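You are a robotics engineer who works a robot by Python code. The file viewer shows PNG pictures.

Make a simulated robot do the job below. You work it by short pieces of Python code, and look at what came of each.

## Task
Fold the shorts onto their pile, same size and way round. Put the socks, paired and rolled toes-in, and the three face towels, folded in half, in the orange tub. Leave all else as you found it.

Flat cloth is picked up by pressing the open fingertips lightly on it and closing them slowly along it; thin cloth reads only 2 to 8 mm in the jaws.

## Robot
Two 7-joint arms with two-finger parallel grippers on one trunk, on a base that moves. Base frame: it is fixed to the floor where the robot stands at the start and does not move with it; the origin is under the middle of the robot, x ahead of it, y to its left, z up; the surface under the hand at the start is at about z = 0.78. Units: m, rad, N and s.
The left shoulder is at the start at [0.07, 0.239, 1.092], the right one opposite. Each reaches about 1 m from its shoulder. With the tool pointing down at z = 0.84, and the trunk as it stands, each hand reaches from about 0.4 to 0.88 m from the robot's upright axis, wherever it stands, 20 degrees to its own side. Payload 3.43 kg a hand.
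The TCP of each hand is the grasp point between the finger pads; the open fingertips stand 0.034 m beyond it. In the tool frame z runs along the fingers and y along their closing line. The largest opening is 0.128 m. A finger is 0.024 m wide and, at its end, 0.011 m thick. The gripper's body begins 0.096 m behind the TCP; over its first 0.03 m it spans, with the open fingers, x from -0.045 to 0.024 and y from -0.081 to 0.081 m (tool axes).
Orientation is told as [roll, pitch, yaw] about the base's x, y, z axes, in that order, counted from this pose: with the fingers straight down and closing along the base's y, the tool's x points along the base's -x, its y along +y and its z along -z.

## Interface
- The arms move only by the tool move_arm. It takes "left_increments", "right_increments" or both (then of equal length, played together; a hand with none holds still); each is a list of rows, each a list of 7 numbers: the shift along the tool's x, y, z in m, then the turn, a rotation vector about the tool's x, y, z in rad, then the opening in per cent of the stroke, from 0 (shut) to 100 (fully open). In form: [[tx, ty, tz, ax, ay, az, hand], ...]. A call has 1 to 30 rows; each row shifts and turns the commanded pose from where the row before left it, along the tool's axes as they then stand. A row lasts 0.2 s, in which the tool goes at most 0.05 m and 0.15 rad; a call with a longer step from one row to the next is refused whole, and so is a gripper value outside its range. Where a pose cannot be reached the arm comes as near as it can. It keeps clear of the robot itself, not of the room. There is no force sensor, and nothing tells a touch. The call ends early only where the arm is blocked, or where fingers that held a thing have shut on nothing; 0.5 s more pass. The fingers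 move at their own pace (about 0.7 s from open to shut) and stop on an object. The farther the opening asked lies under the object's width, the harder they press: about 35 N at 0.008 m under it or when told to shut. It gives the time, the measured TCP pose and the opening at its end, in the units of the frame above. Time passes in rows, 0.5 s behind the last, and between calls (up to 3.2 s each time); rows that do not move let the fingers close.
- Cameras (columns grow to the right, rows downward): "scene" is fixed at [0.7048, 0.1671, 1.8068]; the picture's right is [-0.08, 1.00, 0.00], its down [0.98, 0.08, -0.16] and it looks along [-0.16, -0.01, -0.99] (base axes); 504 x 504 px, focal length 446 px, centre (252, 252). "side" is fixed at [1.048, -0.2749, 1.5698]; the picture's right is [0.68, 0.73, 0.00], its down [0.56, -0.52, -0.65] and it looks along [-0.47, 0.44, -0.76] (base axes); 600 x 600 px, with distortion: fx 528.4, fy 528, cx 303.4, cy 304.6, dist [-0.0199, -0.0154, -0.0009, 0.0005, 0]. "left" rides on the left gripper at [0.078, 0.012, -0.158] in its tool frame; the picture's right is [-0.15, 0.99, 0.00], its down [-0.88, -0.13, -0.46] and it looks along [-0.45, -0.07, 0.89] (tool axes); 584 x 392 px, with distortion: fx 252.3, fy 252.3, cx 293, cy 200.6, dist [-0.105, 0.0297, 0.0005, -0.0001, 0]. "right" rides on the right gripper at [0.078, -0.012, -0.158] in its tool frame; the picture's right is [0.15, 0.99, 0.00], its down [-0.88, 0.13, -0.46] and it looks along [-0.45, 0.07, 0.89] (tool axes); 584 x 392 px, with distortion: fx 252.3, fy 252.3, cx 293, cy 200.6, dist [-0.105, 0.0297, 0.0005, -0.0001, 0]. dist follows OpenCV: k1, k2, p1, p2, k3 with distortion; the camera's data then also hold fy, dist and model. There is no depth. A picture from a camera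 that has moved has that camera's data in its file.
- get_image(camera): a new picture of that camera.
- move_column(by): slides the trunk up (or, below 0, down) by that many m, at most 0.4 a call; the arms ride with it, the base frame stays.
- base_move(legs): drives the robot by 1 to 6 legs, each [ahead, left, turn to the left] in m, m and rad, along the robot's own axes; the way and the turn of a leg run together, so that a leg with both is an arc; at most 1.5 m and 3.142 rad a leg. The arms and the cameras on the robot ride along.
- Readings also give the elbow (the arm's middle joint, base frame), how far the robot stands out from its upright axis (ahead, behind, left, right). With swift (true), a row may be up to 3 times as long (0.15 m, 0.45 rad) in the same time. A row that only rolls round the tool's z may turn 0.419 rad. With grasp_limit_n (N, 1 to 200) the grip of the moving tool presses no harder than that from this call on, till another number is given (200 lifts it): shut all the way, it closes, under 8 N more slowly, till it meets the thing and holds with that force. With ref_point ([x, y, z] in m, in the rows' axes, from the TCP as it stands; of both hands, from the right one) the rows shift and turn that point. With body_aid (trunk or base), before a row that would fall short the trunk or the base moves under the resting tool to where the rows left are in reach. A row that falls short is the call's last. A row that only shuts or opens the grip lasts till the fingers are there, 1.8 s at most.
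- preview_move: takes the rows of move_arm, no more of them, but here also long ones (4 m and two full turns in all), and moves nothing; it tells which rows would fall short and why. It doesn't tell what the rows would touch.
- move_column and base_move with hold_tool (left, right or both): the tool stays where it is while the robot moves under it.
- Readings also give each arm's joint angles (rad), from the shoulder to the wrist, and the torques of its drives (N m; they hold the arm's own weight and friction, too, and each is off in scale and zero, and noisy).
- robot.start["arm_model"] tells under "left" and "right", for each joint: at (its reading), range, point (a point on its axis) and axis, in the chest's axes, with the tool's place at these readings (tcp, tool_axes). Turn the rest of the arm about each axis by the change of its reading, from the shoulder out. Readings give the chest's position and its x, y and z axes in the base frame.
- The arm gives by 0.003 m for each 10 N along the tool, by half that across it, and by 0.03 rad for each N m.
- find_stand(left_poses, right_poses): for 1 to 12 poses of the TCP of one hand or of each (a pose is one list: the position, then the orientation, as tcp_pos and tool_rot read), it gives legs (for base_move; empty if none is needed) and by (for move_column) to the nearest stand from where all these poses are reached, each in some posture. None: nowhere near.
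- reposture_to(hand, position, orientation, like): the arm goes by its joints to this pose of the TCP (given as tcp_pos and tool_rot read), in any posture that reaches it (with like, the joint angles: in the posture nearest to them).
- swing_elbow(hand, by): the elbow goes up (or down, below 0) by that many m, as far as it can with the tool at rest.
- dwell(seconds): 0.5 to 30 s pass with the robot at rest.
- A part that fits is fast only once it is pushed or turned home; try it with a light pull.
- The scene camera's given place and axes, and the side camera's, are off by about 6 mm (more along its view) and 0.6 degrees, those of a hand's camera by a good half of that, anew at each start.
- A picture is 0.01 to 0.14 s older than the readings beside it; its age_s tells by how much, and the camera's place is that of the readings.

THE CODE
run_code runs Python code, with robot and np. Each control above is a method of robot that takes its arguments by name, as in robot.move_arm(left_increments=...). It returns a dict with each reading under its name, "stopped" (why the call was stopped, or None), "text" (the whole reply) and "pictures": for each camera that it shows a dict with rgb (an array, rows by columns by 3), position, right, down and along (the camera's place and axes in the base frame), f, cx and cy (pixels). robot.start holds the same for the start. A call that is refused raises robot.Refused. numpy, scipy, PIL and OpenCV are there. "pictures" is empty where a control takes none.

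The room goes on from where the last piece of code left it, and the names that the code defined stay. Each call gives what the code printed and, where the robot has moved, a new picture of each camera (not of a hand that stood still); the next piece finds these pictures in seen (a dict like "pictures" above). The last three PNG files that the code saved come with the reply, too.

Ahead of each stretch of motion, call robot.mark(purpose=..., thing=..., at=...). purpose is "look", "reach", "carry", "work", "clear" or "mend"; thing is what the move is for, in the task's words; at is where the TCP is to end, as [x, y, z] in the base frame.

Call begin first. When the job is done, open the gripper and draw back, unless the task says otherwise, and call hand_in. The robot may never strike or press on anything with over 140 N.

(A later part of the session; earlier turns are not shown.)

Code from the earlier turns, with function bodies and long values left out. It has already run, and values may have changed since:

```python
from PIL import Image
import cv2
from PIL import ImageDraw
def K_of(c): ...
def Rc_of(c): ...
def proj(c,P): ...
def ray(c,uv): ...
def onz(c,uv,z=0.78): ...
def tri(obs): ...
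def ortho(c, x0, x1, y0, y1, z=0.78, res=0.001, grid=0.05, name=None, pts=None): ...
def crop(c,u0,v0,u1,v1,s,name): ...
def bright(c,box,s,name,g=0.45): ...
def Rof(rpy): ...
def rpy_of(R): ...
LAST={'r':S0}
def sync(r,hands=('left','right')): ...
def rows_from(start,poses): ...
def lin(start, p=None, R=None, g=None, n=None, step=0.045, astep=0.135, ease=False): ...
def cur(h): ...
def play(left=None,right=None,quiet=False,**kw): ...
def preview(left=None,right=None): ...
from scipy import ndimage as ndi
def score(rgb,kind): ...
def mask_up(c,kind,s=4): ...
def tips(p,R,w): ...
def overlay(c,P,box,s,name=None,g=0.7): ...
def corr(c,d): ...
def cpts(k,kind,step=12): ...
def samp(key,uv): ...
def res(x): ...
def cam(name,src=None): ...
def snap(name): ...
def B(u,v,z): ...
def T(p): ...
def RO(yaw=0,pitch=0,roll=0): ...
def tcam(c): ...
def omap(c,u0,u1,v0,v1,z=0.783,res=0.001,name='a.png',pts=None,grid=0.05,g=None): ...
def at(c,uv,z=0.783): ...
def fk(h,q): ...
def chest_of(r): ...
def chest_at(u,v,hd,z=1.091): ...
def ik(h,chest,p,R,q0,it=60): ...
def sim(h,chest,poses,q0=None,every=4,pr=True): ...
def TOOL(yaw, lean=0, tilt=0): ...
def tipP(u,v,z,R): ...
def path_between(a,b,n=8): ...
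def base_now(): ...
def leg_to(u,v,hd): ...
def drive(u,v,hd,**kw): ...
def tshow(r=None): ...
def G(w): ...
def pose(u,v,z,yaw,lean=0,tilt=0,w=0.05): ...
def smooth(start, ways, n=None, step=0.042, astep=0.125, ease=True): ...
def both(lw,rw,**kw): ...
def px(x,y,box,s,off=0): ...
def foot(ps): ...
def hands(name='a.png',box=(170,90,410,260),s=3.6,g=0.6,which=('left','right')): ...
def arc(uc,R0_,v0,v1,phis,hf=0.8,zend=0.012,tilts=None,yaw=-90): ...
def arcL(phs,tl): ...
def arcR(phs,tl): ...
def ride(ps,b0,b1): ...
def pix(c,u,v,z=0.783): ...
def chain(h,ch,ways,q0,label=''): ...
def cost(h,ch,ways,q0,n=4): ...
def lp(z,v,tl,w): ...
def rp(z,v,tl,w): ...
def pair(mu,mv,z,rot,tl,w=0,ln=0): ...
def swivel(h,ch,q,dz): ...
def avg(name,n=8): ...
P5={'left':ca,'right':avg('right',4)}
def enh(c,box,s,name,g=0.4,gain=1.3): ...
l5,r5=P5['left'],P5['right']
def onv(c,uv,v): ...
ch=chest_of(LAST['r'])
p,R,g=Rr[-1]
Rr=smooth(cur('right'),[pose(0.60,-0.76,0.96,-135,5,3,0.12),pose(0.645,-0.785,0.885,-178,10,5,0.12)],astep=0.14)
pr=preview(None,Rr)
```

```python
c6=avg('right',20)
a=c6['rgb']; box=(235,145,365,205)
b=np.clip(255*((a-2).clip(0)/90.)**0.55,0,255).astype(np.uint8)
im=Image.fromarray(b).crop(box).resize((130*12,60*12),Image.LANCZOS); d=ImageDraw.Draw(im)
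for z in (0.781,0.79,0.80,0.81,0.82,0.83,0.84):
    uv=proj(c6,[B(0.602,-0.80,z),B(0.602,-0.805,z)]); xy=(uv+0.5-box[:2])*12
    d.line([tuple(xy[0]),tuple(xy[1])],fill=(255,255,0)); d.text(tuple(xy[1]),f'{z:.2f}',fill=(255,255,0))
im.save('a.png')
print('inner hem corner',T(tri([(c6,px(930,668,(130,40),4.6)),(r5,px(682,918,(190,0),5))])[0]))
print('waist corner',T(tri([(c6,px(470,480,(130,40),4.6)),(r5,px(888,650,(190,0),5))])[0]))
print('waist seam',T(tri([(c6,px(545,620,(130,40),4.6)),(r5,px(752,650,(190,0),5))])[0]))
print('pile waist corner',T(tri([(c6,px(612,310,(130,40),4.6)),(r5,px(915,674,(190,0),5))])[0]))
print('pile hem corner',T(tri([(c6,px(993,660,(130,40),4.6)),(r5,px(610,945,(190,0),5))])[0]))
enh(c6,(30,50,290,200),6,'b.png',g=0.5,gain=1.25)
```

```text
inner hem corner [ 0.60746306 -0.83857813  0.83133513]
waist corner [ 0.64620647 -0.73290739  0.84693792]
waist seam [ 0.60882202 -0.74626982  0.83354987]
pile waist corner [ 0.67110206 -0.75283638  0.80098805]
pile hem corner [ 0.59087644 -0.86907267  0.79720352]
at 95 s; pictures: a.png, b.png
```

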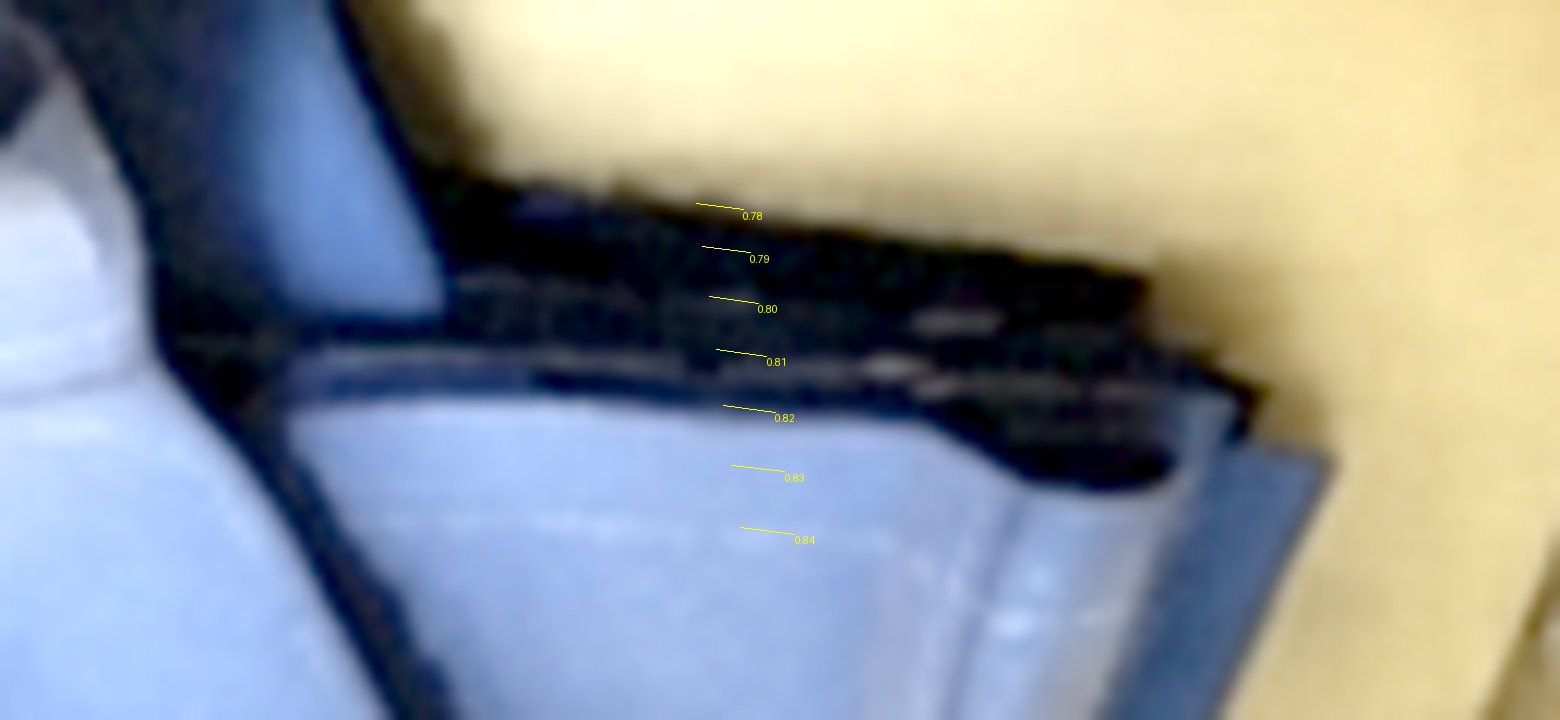

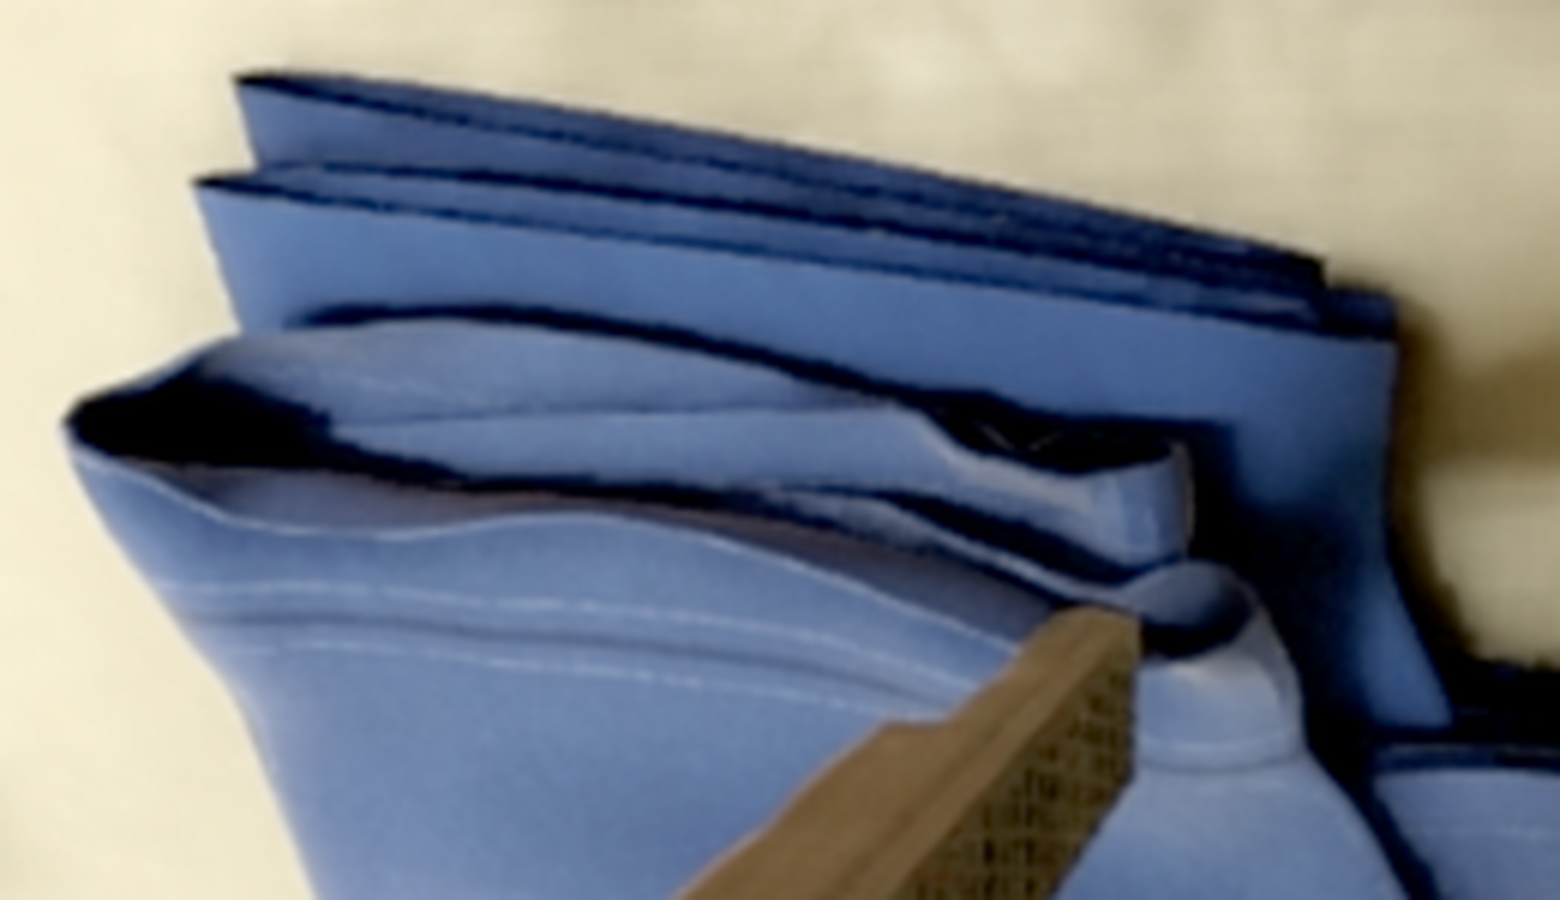

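```python
robot.mark(purpose='work',thing='the folded shorts (pat the waistband flat)',at=list(map(float,B(0.638,-0.66,0.847))))
Rr=smooth(cur('right'),[pose(0.625,-0.70,0.885,-180,2,2,0.118),pose(0.618,-0.660,0.855,-180,0,0,0.118),pose(0.628,-0.660,0.832,-180,0,0,0.118),pose(0.640,-0.660,0.8115,-180,0,0,0.118)],step=0.025)
Rr+=[Rr[-1]]*2
pr=preview(None,Rr)
r=play(None,Rr)
Rr=smooth(cur('right'),[pose(0.640,-0.660,0.86,-180,0,0,0.118),pose(0.62,-0.63,0.95,-170,0,0,0.118)],step=0.04)
robot.mark(purpose='clear',thing='the folded shorts on their pile',at=list(map(float,B(0.62,-0.63,0.98))))
r=play(None,Rr)
P7={'right':avg('right',4),'left':avg('left',4)}
enh(P7['left'],(200,140,420,280),7,'a.png')
omap(snap('right'),0.35,0.78,-0.95,-0.5,res=0.0005,name='b.png',g=0.55,z=0.828)
```

```text
every row is in reach
t 97.7 stopped None base [  0.1    -0.152 -30.107] chest z 1.0914
  left tip [ 0.5295 -0.4405  0.8646] ylt [-90.1  35.8   0.3] w 0.1255 err mm [-0.7 -0.6 -0.3] q [ 1.94  0.48 -2.03  2.28  1.06 -0.73  1.03] elb [ 0.69 -0.02  1.22] tq [20.76, -0.27, 8.71, -1.61]
  right tip [ 0.6384 -0.6612  0.8173] ylt [179.7   0.4   0.2] w 0.118 err mm [-1.4 -1.1  5.8] q [ 1.63  0.45 -1.69  1.3  -1.49  1.5   0.32] elb [ 0.31 -0.73  1.11] tq [21.44, -1.95, 4.43, -0.39]
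t 99.3 stopped None base [  0.1    -0.152 -30.107] chest z 1.0912
  left tip [ 0.5306 -0.4407  0.8645] ylt [-90.   35.8   0.3] w 0.1255 err mm [ 0.4 -0.8 -0.4] q [ 1.94  0.48 -2.02  2.28  1.06 -0.73  1.03] elb [ 0.69 -0.02  1.22] tq [20.48, -0.33, 8.85, -1.3]
  right tip [ 0.6199 -0.6313  0.9507] ylt [-170.   -0.    0.] w 0.118 err mm [-0.1 -1.3  0.7] q [ 1.82  0.47 -1.63  1.39 -1.37  1.66  0.22] elb [ 0.29 -0.73  1.19] tq [26.75, -0.36, 7.02, -1.6]
at 99 s; pictures: scene, right, side, a.png, b.png
```

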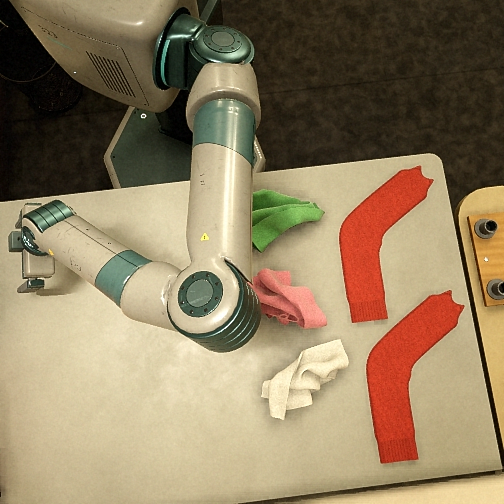

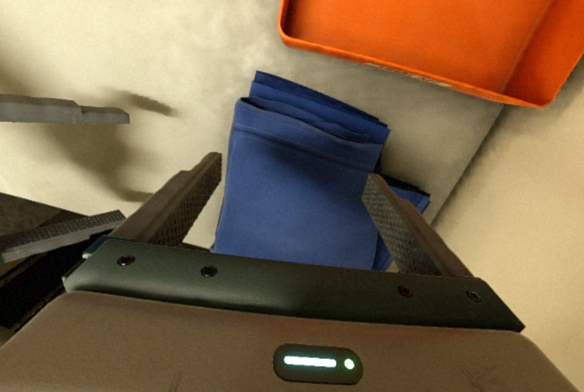

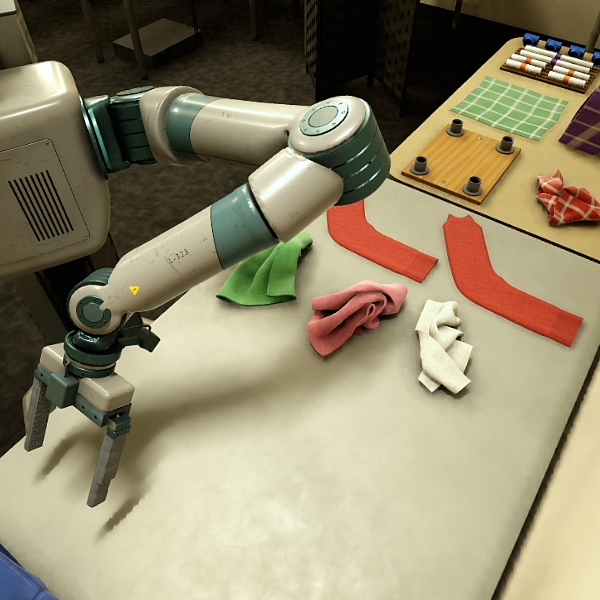

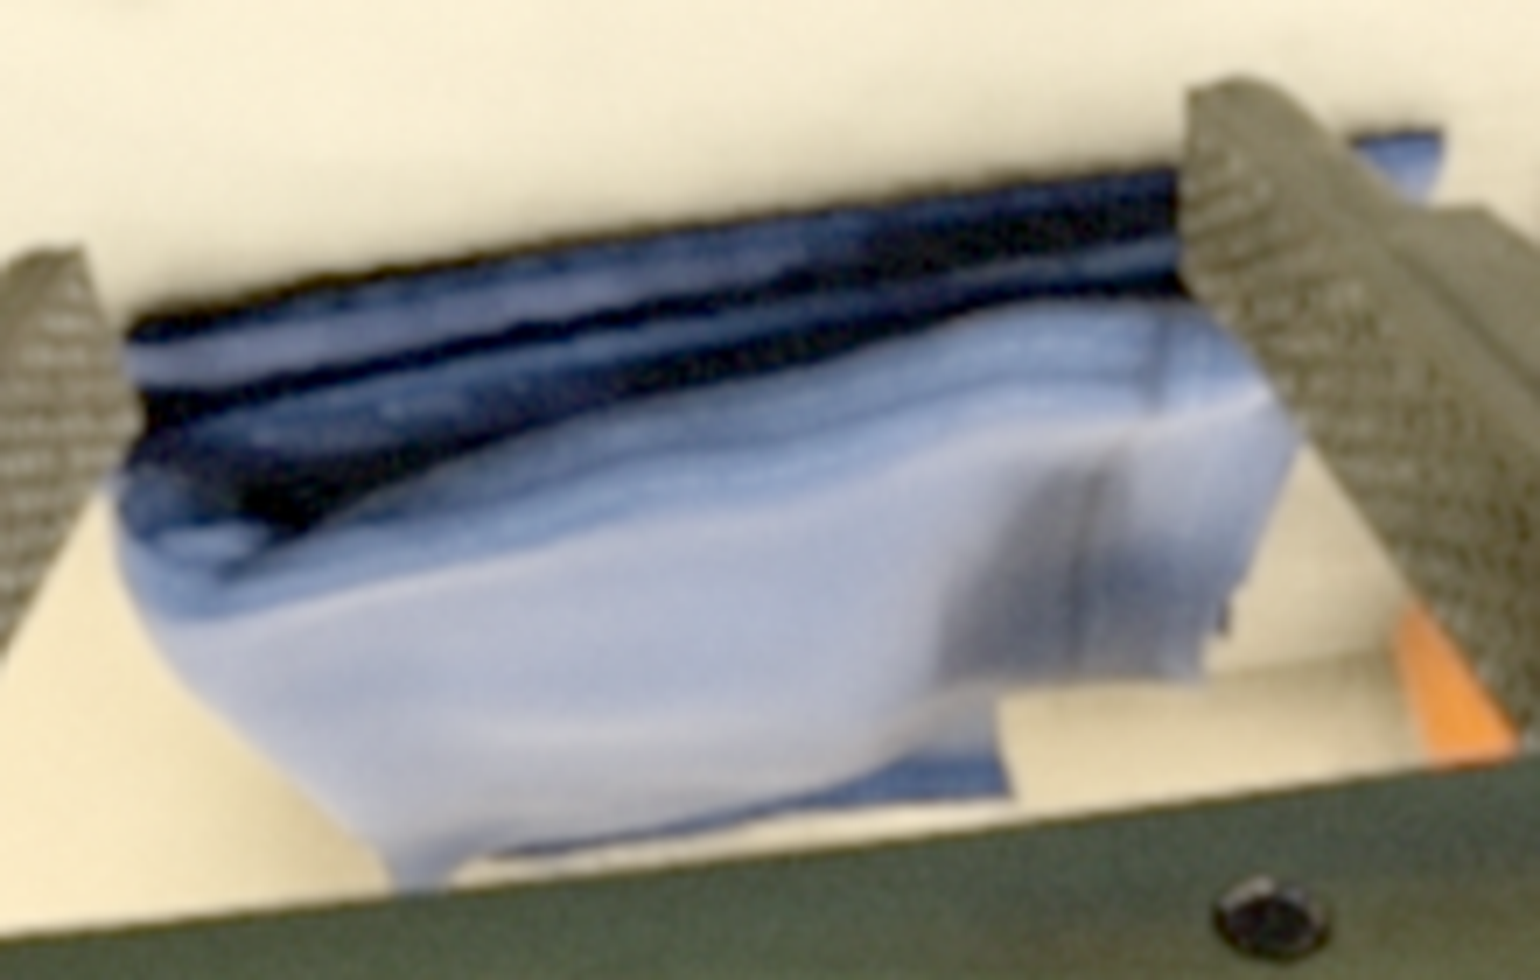

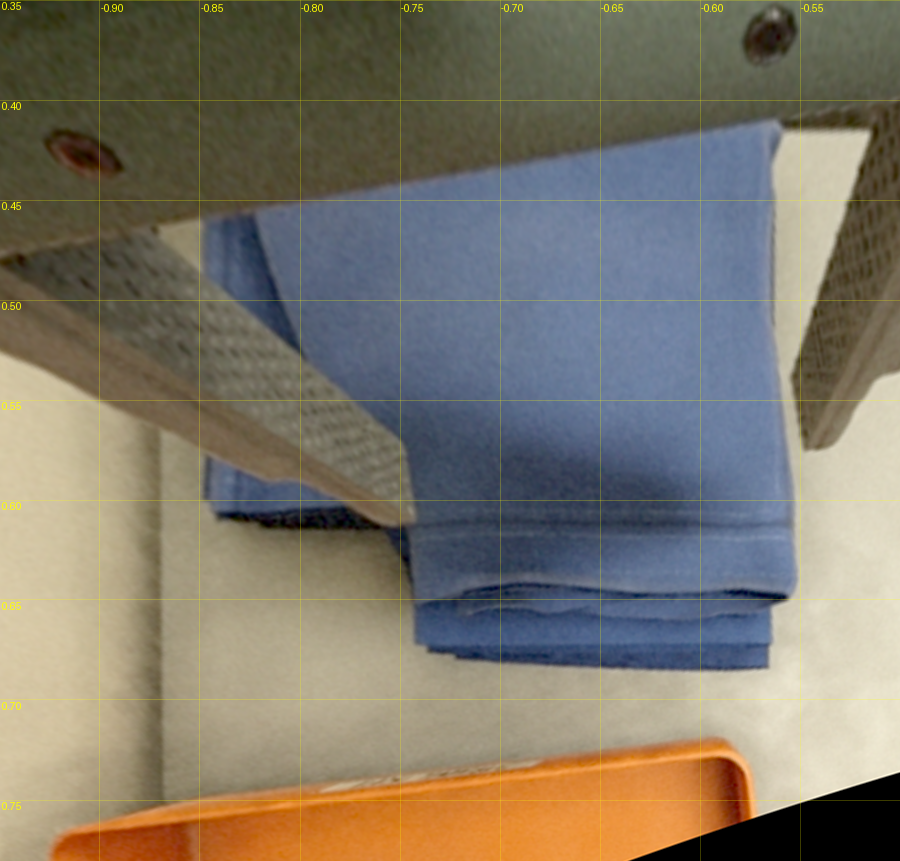

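```python
cs=avg('scene',4); cs['rgb']=cs['rgb'].astype(np.uint8); P8={'scene':cs}
omap(cs,0.36,1.08,0.2,0.56,res=0.0006,name='a.png',grid=0.02)
def outline(c,kind,box,res=0.001,z=0.783):
    img=ortho(tcam(c),*box,z=z,res=res); sc=cv2.GaussianBlur(score(img,kind),(0,0),1); m=ndi.binary_fill_holes(ndi.binary_opening(sc>{'red':0.27,'blue':0.06}[kind],iterations=2))
    return m
m=outline(cs,'red',(0.36,1.08,0.2,0.52)); lab,n=ndi.label(m)
for i in range(1,n+1):
    ii,jj=np.where(lab==i)
    if len(ii)>1000: print(i,len(ii),0.36+ii.mean()*.001,0.2+jj.mean()*.001)
```

```text
1 35347 0.5601568167029733 0.33136645259852326
2 35566 0.8604416858797728 0.34708322555249393
at 99 s; pictures: a.png
```

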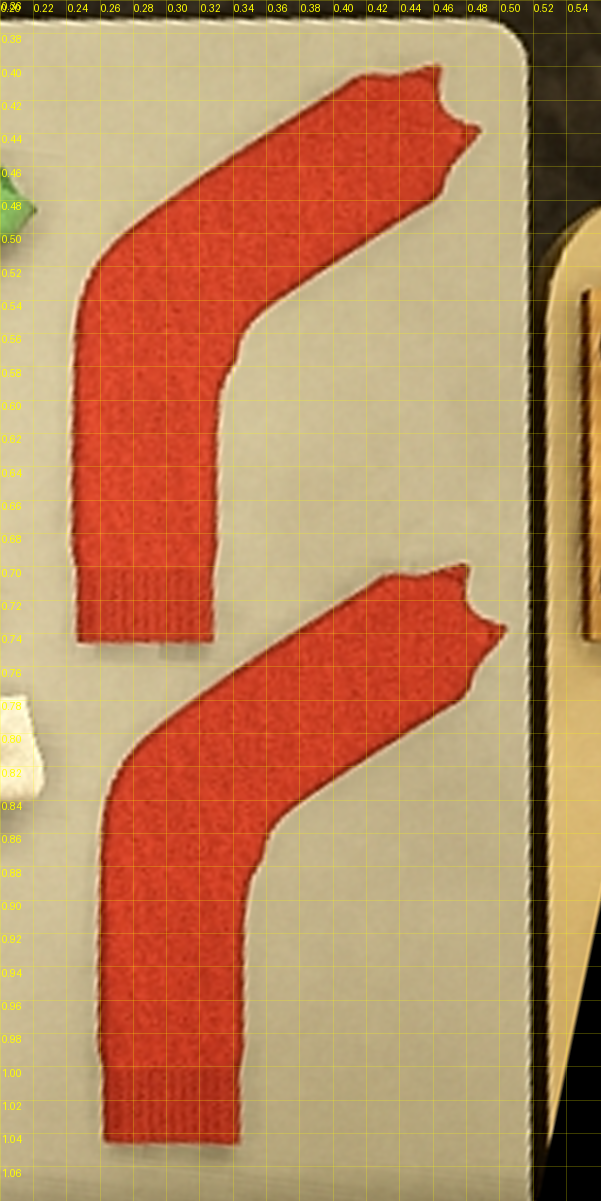

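```python
robot.mark(purpose='reach',thing='the far sock',at=list(map(float,B(0.735,0.463,0.816))))
FD=np.array([-0.53,0.848]); FD/=np.linalg.norm(FD)
notch2=np.array([0.723,0.483]); OFF=np.array([-0.3003,-0.0157])
print('z axis tilt+ at yaw 32',T(TOOL(32,0,5)[:,2]).round(3))
b1=(0.10,0.19,25); ch=chest_at(*b1)
ql0=np.array(LAST['r']['left_joint angles']); qr0=np.array(LAST['r']['right_joint angles'])
t=notch2-FD*0.0155
chain('left',ch,[pose(*t,0.85,-30,10,0),pose(*t,0.783,32,0,4),pose(*(t+OFF/2),0.9,32,0,4),pose(*(t+OFF),0.785,32,0,4),pose(*(t+OFF+[0.05,-0.1]),1.2,32,0,0)],ql0)
chain('right',ch,[pose(0.85,0.303,0.783,-90),pose(0.70,0.295,0.9,-90),pose(0.55,0.287,0.785,-90)],qr0)
r=drive(*b1); tshow()
```

```text
z axis tilt+ at yaw 32 [-0.046  0.074 -0.996]
    left [0.73 0.47 0.88] err 0.0 [ 1.91  0.18 -2.08  1.41  1.98 -1.04  0.11] elb [0.41 0.66 1.22] wr [0.69 0.49 1.12]
    left [0.73 0.47 0.82] err 0.0 [ 1.86 -0.04 -2.29  1.16  2.16 -1.14  1.07] elb [0.46 0.58 1.19] wr [0.74 0.45 1.05]
    left [0.58 0.46 0.93] err 0.0 [ 2.23  0.17 -2.26  1.8   2.18 -1.06  1.34] elb [0.36 0.63 1.34] wr [0.59 0.45 1.17]
    left [0.43 0.45 0.82] err 0.0 [ 2.24  0.11 -2.49  2.31  1.73 -0.62  1.9 ] elb [0.37 0.61 1.34] wr [0.44 0.44 1.05]
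    left [0.48 0.35 1.23] err 0.0 [ 2.66  0.21 -1.93  1.66  2.62 -1.5   1.33] elb [0.23 0.58 1.46] wr [0.48 0.35 1.47]
    right [0.85 0.3  0.82] err 0.0 [ 1.58  0.51 -1.7   1.28 -1.53  1.46 -0.37] elb [0.7  0.   1.09] wr [0.85 0.3  1.05]
    right [0.7  0.3  0.93] err 0.0 [ 1.76  0.62 -1.63  1.82 -1.41  1.58  0.06] elb [ 0.69 -0.04  1.16] wr [0.7  0.29 1.17]
    right [0.55 0.29 0.82] err 0.0 [ 1.61  0.55 -1.73  2.24 -1.63  1.44  0.55] elb [ 0.7  -0.01  1.1 ] wr [0.55 0.29 1.06]
base [ 0.101  0.189 25.241] stopped None
t 102.3 stopped None base [ 0.101  0.189 25.241] chest z 1.0912
  left tip [0.5837 0.3762 0.8646] ylt [-34.6  35.8   0.1] w 0.1255 err mm [0. 0. 0.] q [ 1.94  0.48 -2.02  2.28  1.06 -0.73  1.03] elb [0.33 0.75 1.22] tq [20.83, 0.73, 8.4, -1.23]
  right tip [0.7912 0.3411 0.9501] ylt [-1.145e+02  1.000e-01  0.000e+00] w 0.118 err mm [0. 0. 0.] q [ 1.82  0.47 -1.63  1.39 -1.37  1.66  0.22] elb [0.69 0.02 1.19] tq [26.16, -1.46, 7.27, -1.42]
at 102 s; pictures: scene, right, left, side
```

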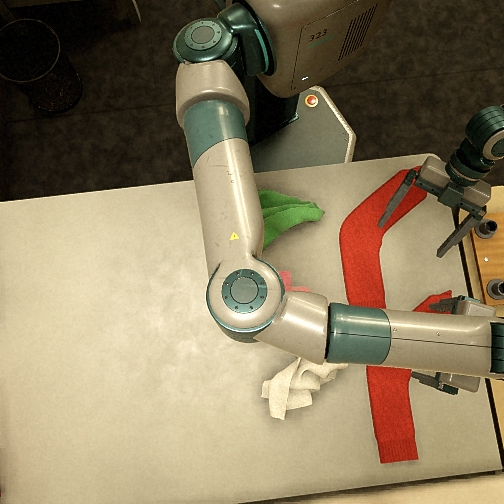

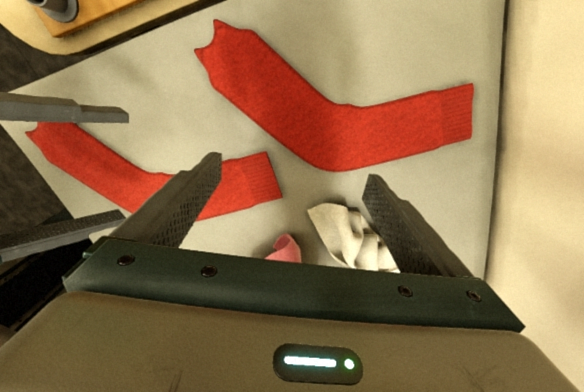

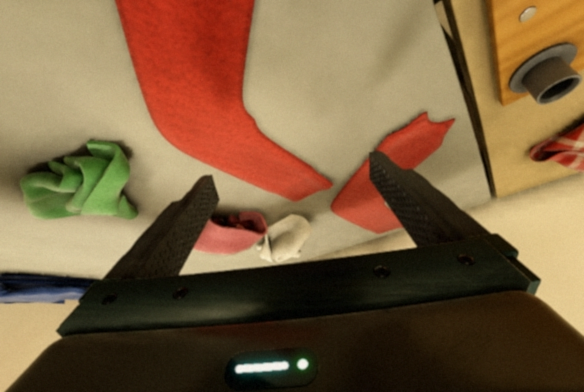

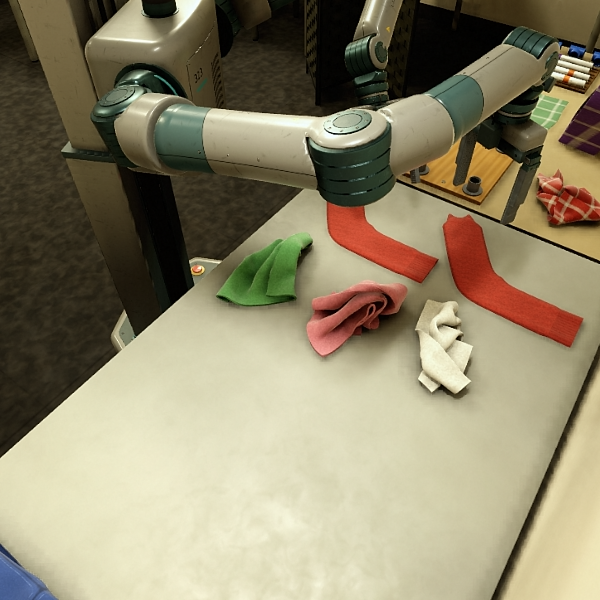

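```python
t=notch2-FD*0.0155
L,Rr=both([pose(0.66,0.43,0.875,0,15,-2,0.08),pose(*t,0.835,32,0,-4.5,0.046),pose(*t,0.795,32,0,-4.5,0.046)],[pose(0.83,0.31,0.88,-98,0,0,0.07),pose(0.852,0.303,0.83,-90,0,0,0.05),pose(0.852,0.303,0.795,-90,0,0,0.05)])
pr=preview(L,Rr)
r=play(L,Rr)
lt=pose(*t,0.781,32,0,-4.5,0.046); rt=pose(0.852,0.303,0.781,-90,0,0,0.05)
omap(snap('left'),0.66,0.82,0.38,0.54,res=0.00025,name='a.png',pts=foot(lt),grid=0.02,g=0.7)
omap(snap('right'),0.77,0.93,0.22,0.38,res=0.00025,name='b.png',pts=foot(rt),grid=0.02,g=0.7)
```

```text
every row is in reach
t 106.6 stopped None base [ 0.101  0.189 25.241] chest z 1.0913
  left tip [0.7304 0.4697 0.7951] ylt [31.8 -0.2 -4.5] w 0.0464 err mm [-0.7 -0.1  0.1] q [ 1.8   0.13 -2.06  1.28  1.97 -1.14  1.13] elb [0.43 0.64 1.17] tq [27.84, 1.97, 8.51, -3.4]
  right tip [0.8511 0.304  0.7955] ylt [-90.   -0.   -0.2] w 0.0501 err mm [-0.8  1.   0.5] q [ 1.59  0.52 -1.68  1.29 -1.53  1.48 -0.37] elb [0.7 0.  1.1] tq [27.82, 0.68, 6.79, -0.59]
at 107 s; pictures: scene, right, left, side, a.png, b.png
```

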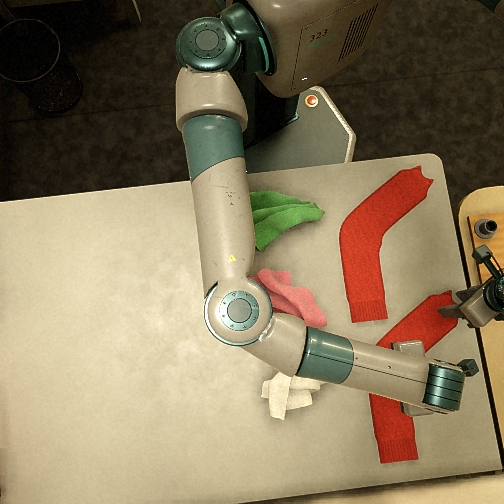

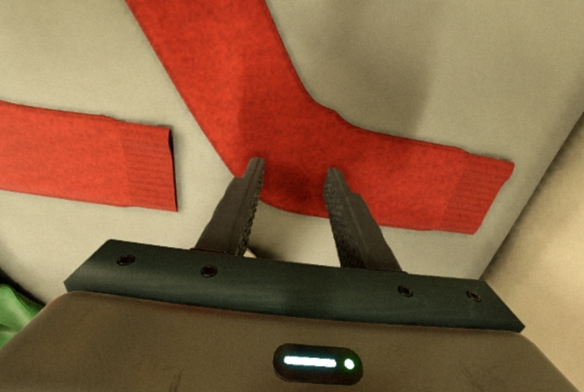

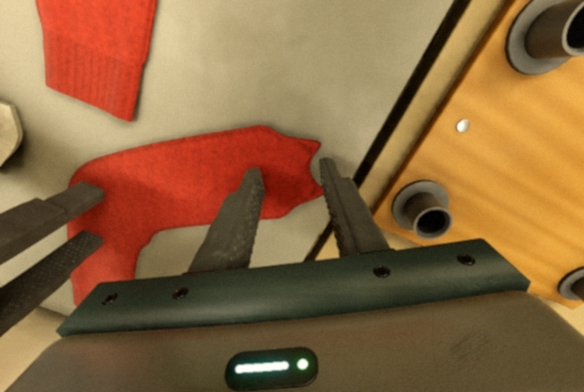

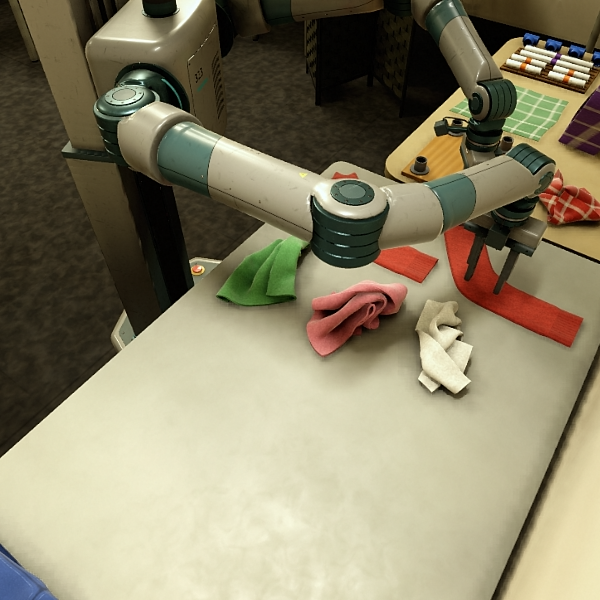

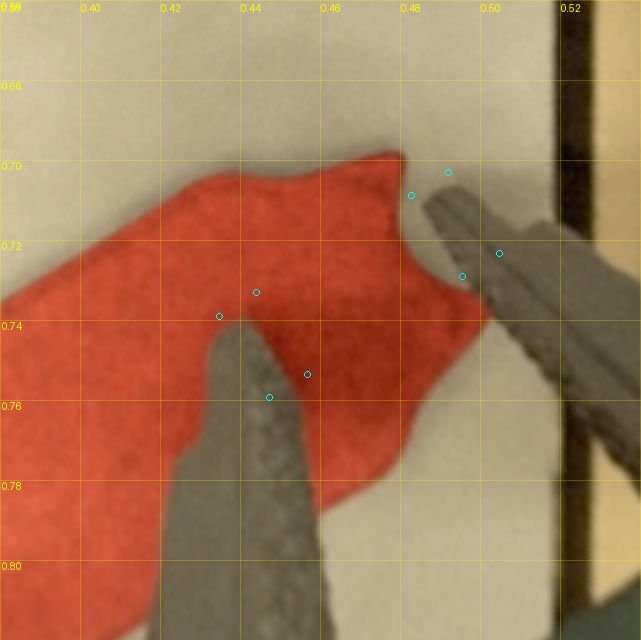

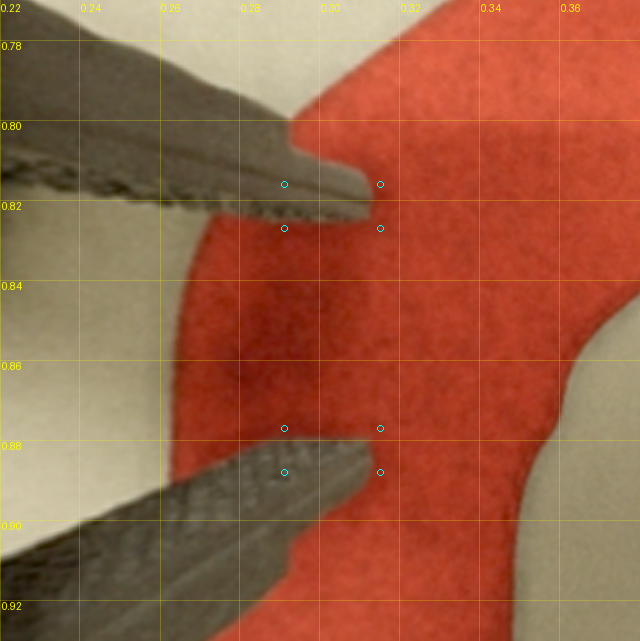

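```python
r=play([pose(*t,0.786,32,0,-4.5,0.046),pose(*t,0.7805,32,0,-4.5,0.046)],[pose(0.852,0.304,0.786,-90,0,0,0.05),pose(0.852,0.304,0.7808,-90,0,0,0.05)])
```

```text
t 107.8 stopped None base [ 0.101  0.189 25.241] chest z 1.0914
  left tip [0.7298 0.4699 0.7825] ylt [31.9 -0.1 -4.3] w 0.0464 err mm [-1.3 -0.1  2. ] q [ 1.78  0.13 -2.06  1.28  1.96 -1.13  1.14] elb [0.43 0.64 1.17] tq [25.81, 0.88, 7.54, -3.44]
  right tip [0.8517 0.305  0.7823] ylt [-90.   -0.   -0.2] w 0.0501 err mm [-0.2  1.   1.5] q [ 1.57  0.52 -1.68  1.28 -1.54  1.47 -0.37] elb [0.7  0.   1.09] tq [26.42, 0.42, 5.99, -0.6]
at 108 s; pictures: scene, right, left, side
```

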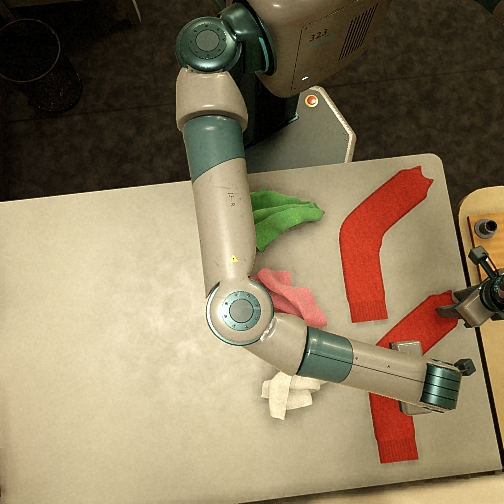

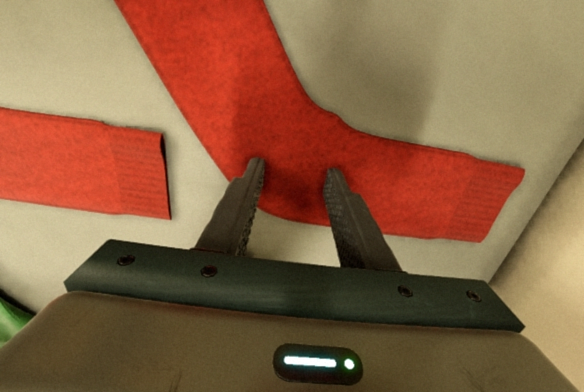

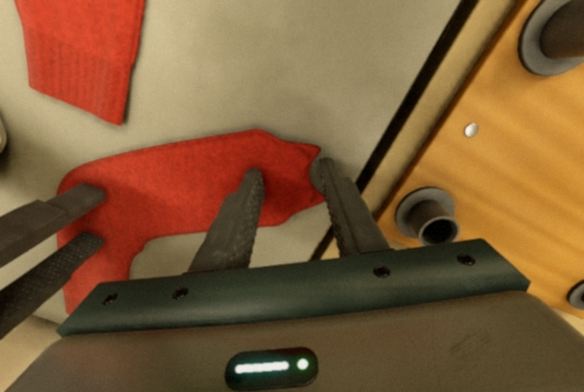

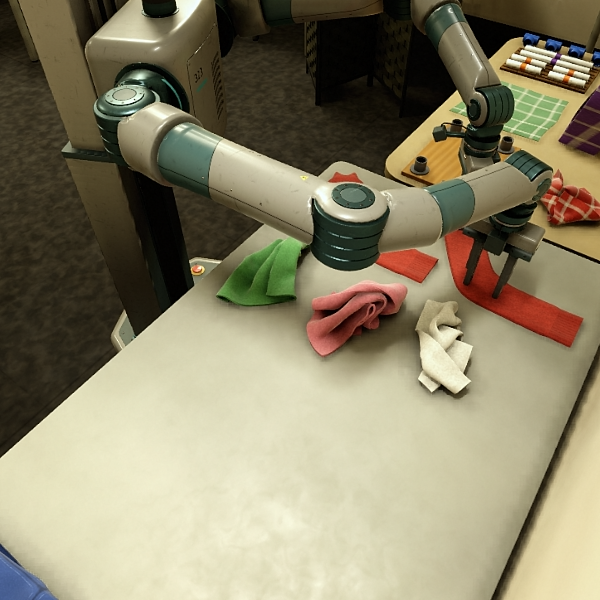

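```python
robot.mark(purpose='carry',thing='the far sock, onto the near sock',at=list(map(float,B(0.442,0.437,0.82))))
inner=notch2-FD*0.0385
n=7; L=[];Rr=[]
for i in list(range(1,n+1))+[n,n]:
    w=0.046*(1-i/n); L.append(pose(*(inner+FD*max(w,0.004)/2),0.7797,32,0,-min(8,4.5+i*0.7),w))
    w=0.05*(1-i/n); Rr.append(pose(0.827+max(w,0.004)/2,0.304,0.7800,-90,0,0,w))
r=play(L,Rr,grasp_limit_n=15)
hands(g=0.7)
```

```text
t 110.3 stopped None base [ 0.101  0.189 25.241] chest z 1.0921
  left tip [0.7415 0.4513 0.7818] ylt [31.9  0.2 -8. ] w 0.0044 err mm [-0.9 -0.8  2.1] q [ 1.77  0.12 -2.05  1.27  1.96 -1.08  1.13] elb [0.44 0.64 1.16] tq [24.6, 0.16, 7.8, -2.87]
  right tip [0.8286 0.3047 0.7821] ylt [-90.   -0.1   0.1] w 0.0062 err mm [-0.4  0.6  2.1] q [ 1.57  0.54 -1.68  1.38 -1.55  1.46 -0.29] elb [ 0.7  -0.01  1.09] tq [23.91, 0.51, 5.93, -0.52]
at 111 s; pictures: scene, right, left, side, a.png
```

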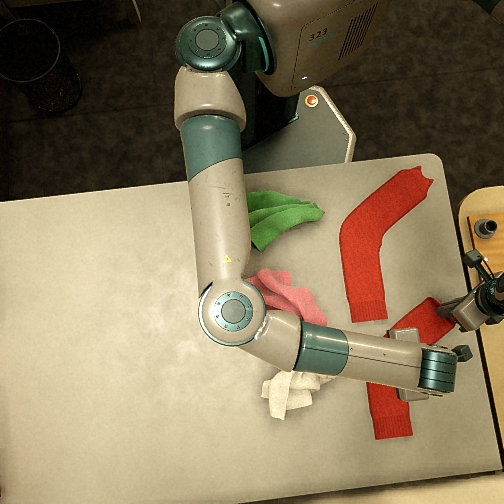

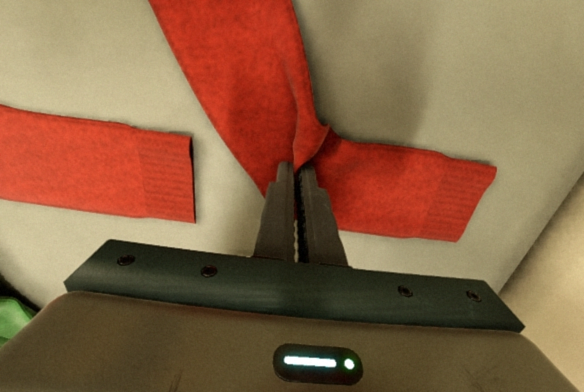

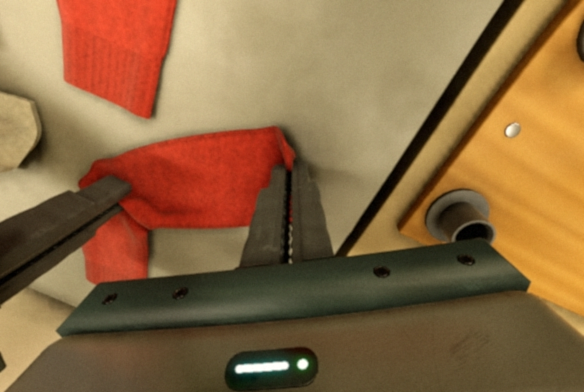

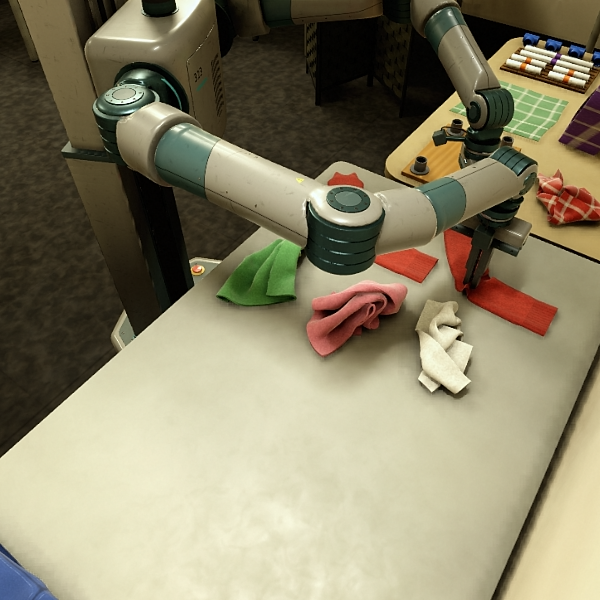

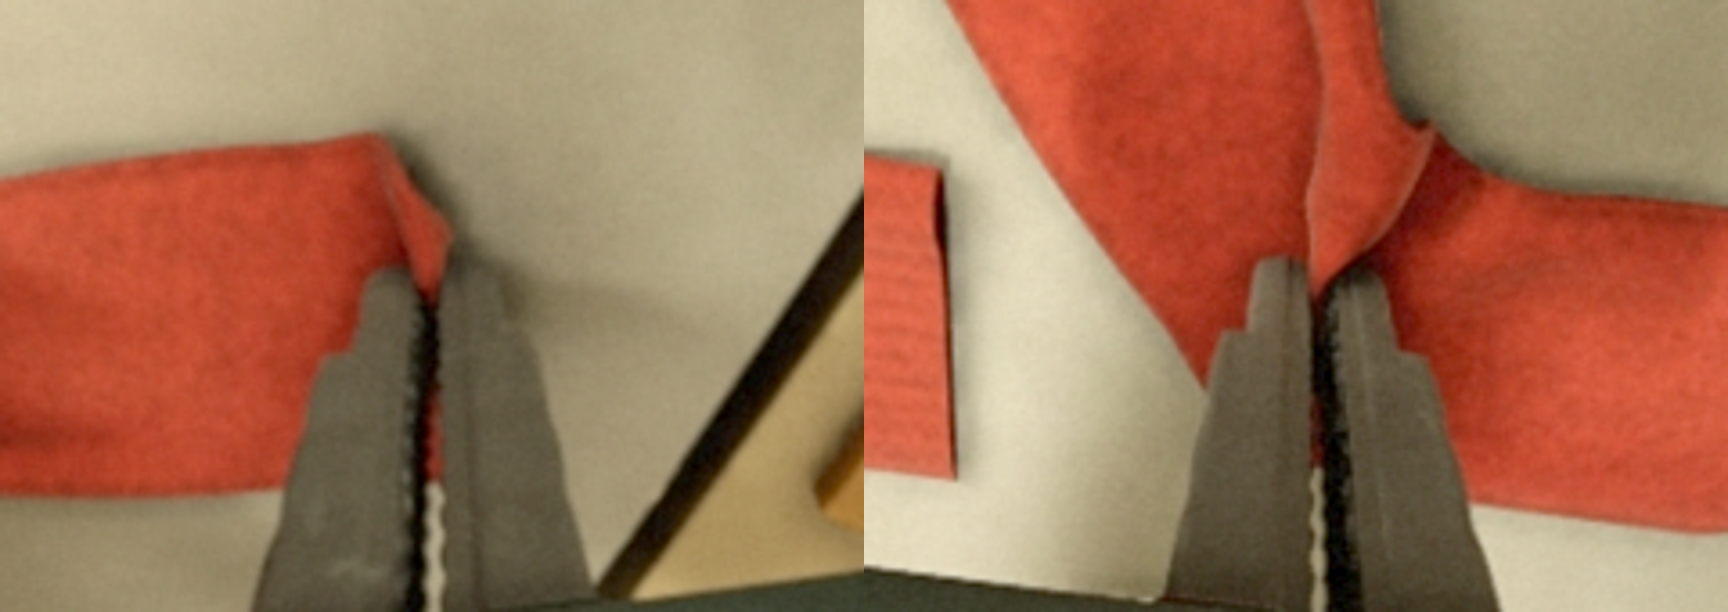

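```python
l0=inner+FD*0.002; r0=np.array([0.829,0.304])
def sp(du,z,zl=None):
    f=du/OFF[0]; d=np.array([du,OFF[1]*min(1,f*1.3)])
    return pose(*(l0+d),zl or z,32,0,-8,0),pose(*(r0+d),z,-90,0,0,0)
ways=[sp(0.0,0.82),sp(-0.05,0.90),sp(-0.13,0.90),sp(-0.215,0.83),sp(-0.256,0.7875,0.795)]
L,Rr=both([w[0] for w in ways],[w[1] for w in ways],step=0.033)
pr=preview(L,Rr)
r=play(L,Rr)
omap(snap('scene'),0.36,0.9,0.15,0.56,res=0.0006,name='a.png')
```

```text
every row is in reach
t 114.7 stopped None base [ 0.101  0.189 25.241] chest z 1.0909
  left tip [0.4859 0.4362 0.7945] ylt [31.9  0.1 -8. ] w 0.0039 err mm [-0.5 -0.1 -0.5] q [ 2.02  0.39 -2.2   2.24  1.6  -0.84  1.83] elb [0.34 0.72 1.25] tq [20.15, -0.38, 7.88, -1.71]
  right tip [0.5717 0.2892 0.7877] ylt [-90.   -0.1   0.2] w 0.0044 err mm [-1.4  0.9  0.2] q [ 1.62  0.57 -1.72  2.2  -1.62  1.44  0.49] elb [ 0.7  -0.02  1.1 ] tq [21.13, 0.95, 6.36, 0.41]
at 115 s; pictures: scene, right, left, side, a.png
```

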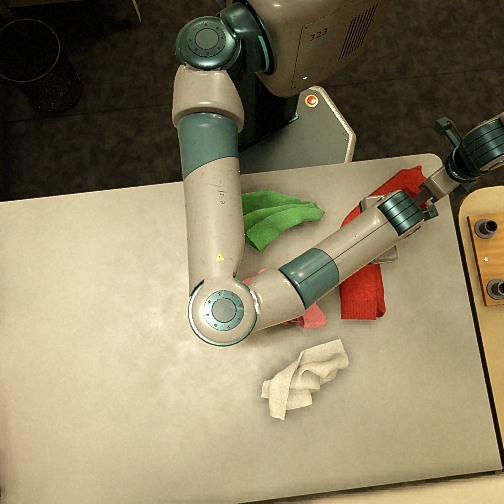

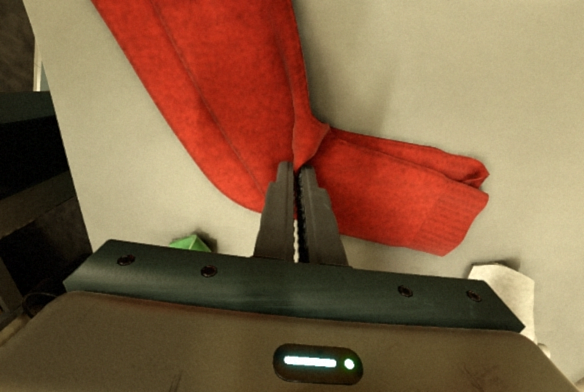

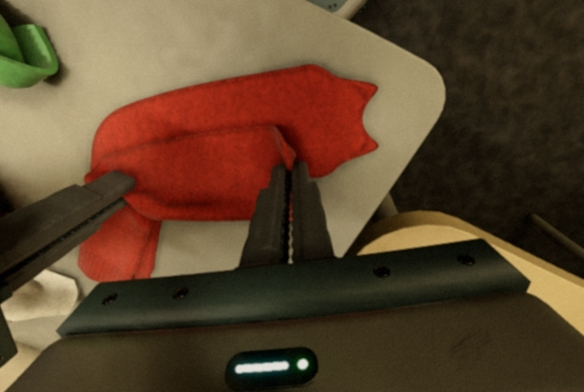

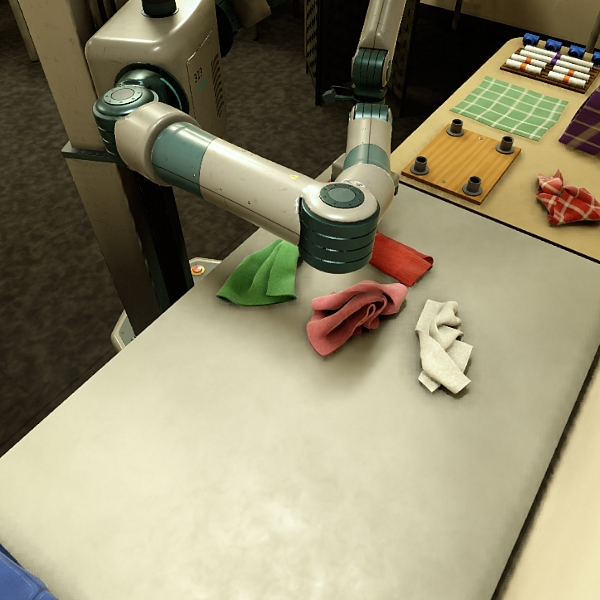

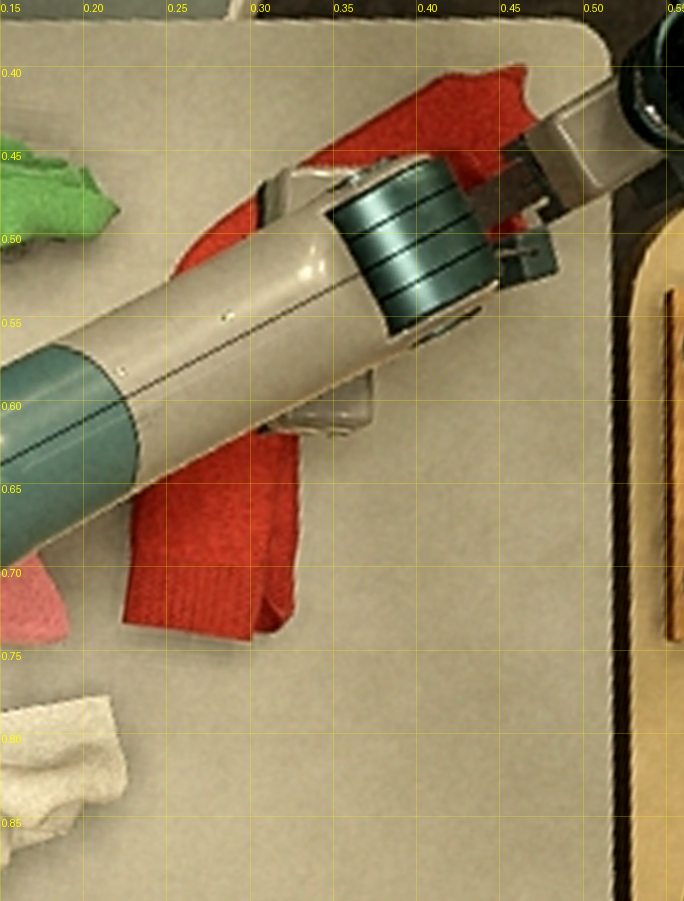

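```python
L=[];Rr=[];n=4
for i in range(1,n+1):
    s=i/n
    L.append(pose(*(l0+[-0.256-0.0443*s,OFF[1]]),0.795-0.006*s,32,0,-8,0))
    w=0.004+0.046*s; Rr.append(pose(0.573-0.023*s,0.289,0.7862,-90,0,0,w))
Rr+=smooth(Rr[-1],[pose(0.55,0.289,0.82,-90,0,0,0.055),pose(0.60,0.26,0.90,-90,0,0,0.07)])
r=play(L,Rr)
omap(snap('right'),0.36,0.8,0.15,0.56,res=0.0005,name='a.png')
omap(snap('left'),0.36,0.8,0.15,0.56,res=0.0005,name='b.png')
```

```text
t 116.8 stopped None base [ 0.101  0.189 25.241] chest z 1.0908
  left tip [0.4415 0.4365 0.7883] ylt [31.9  0.1 -8. ] w 0.0039 err mm [-0.6  0.2 -0.7] q [ 2.03  0.42 -2.23  2.37  1.48 -0.84  1.97] elb [0.33 0.73 1.25] tq [19.5, -0.86, 6.94, -0.75]
  right tip [0.5989 0.2611 0.9001] ylt [-90.   -0.1   0.1] w 0.0703 err mm [-1.2  1.   0.1] q [ 1.79  0.67 -1.6   2.17 -1.37  1.56  0.36] elb [ 0.68 -0.07  1.17] tq [20.72, -0.67, 5.97, -1.76]
at 117 s; pictures: scene, right, left, side, a.png, b.png
```

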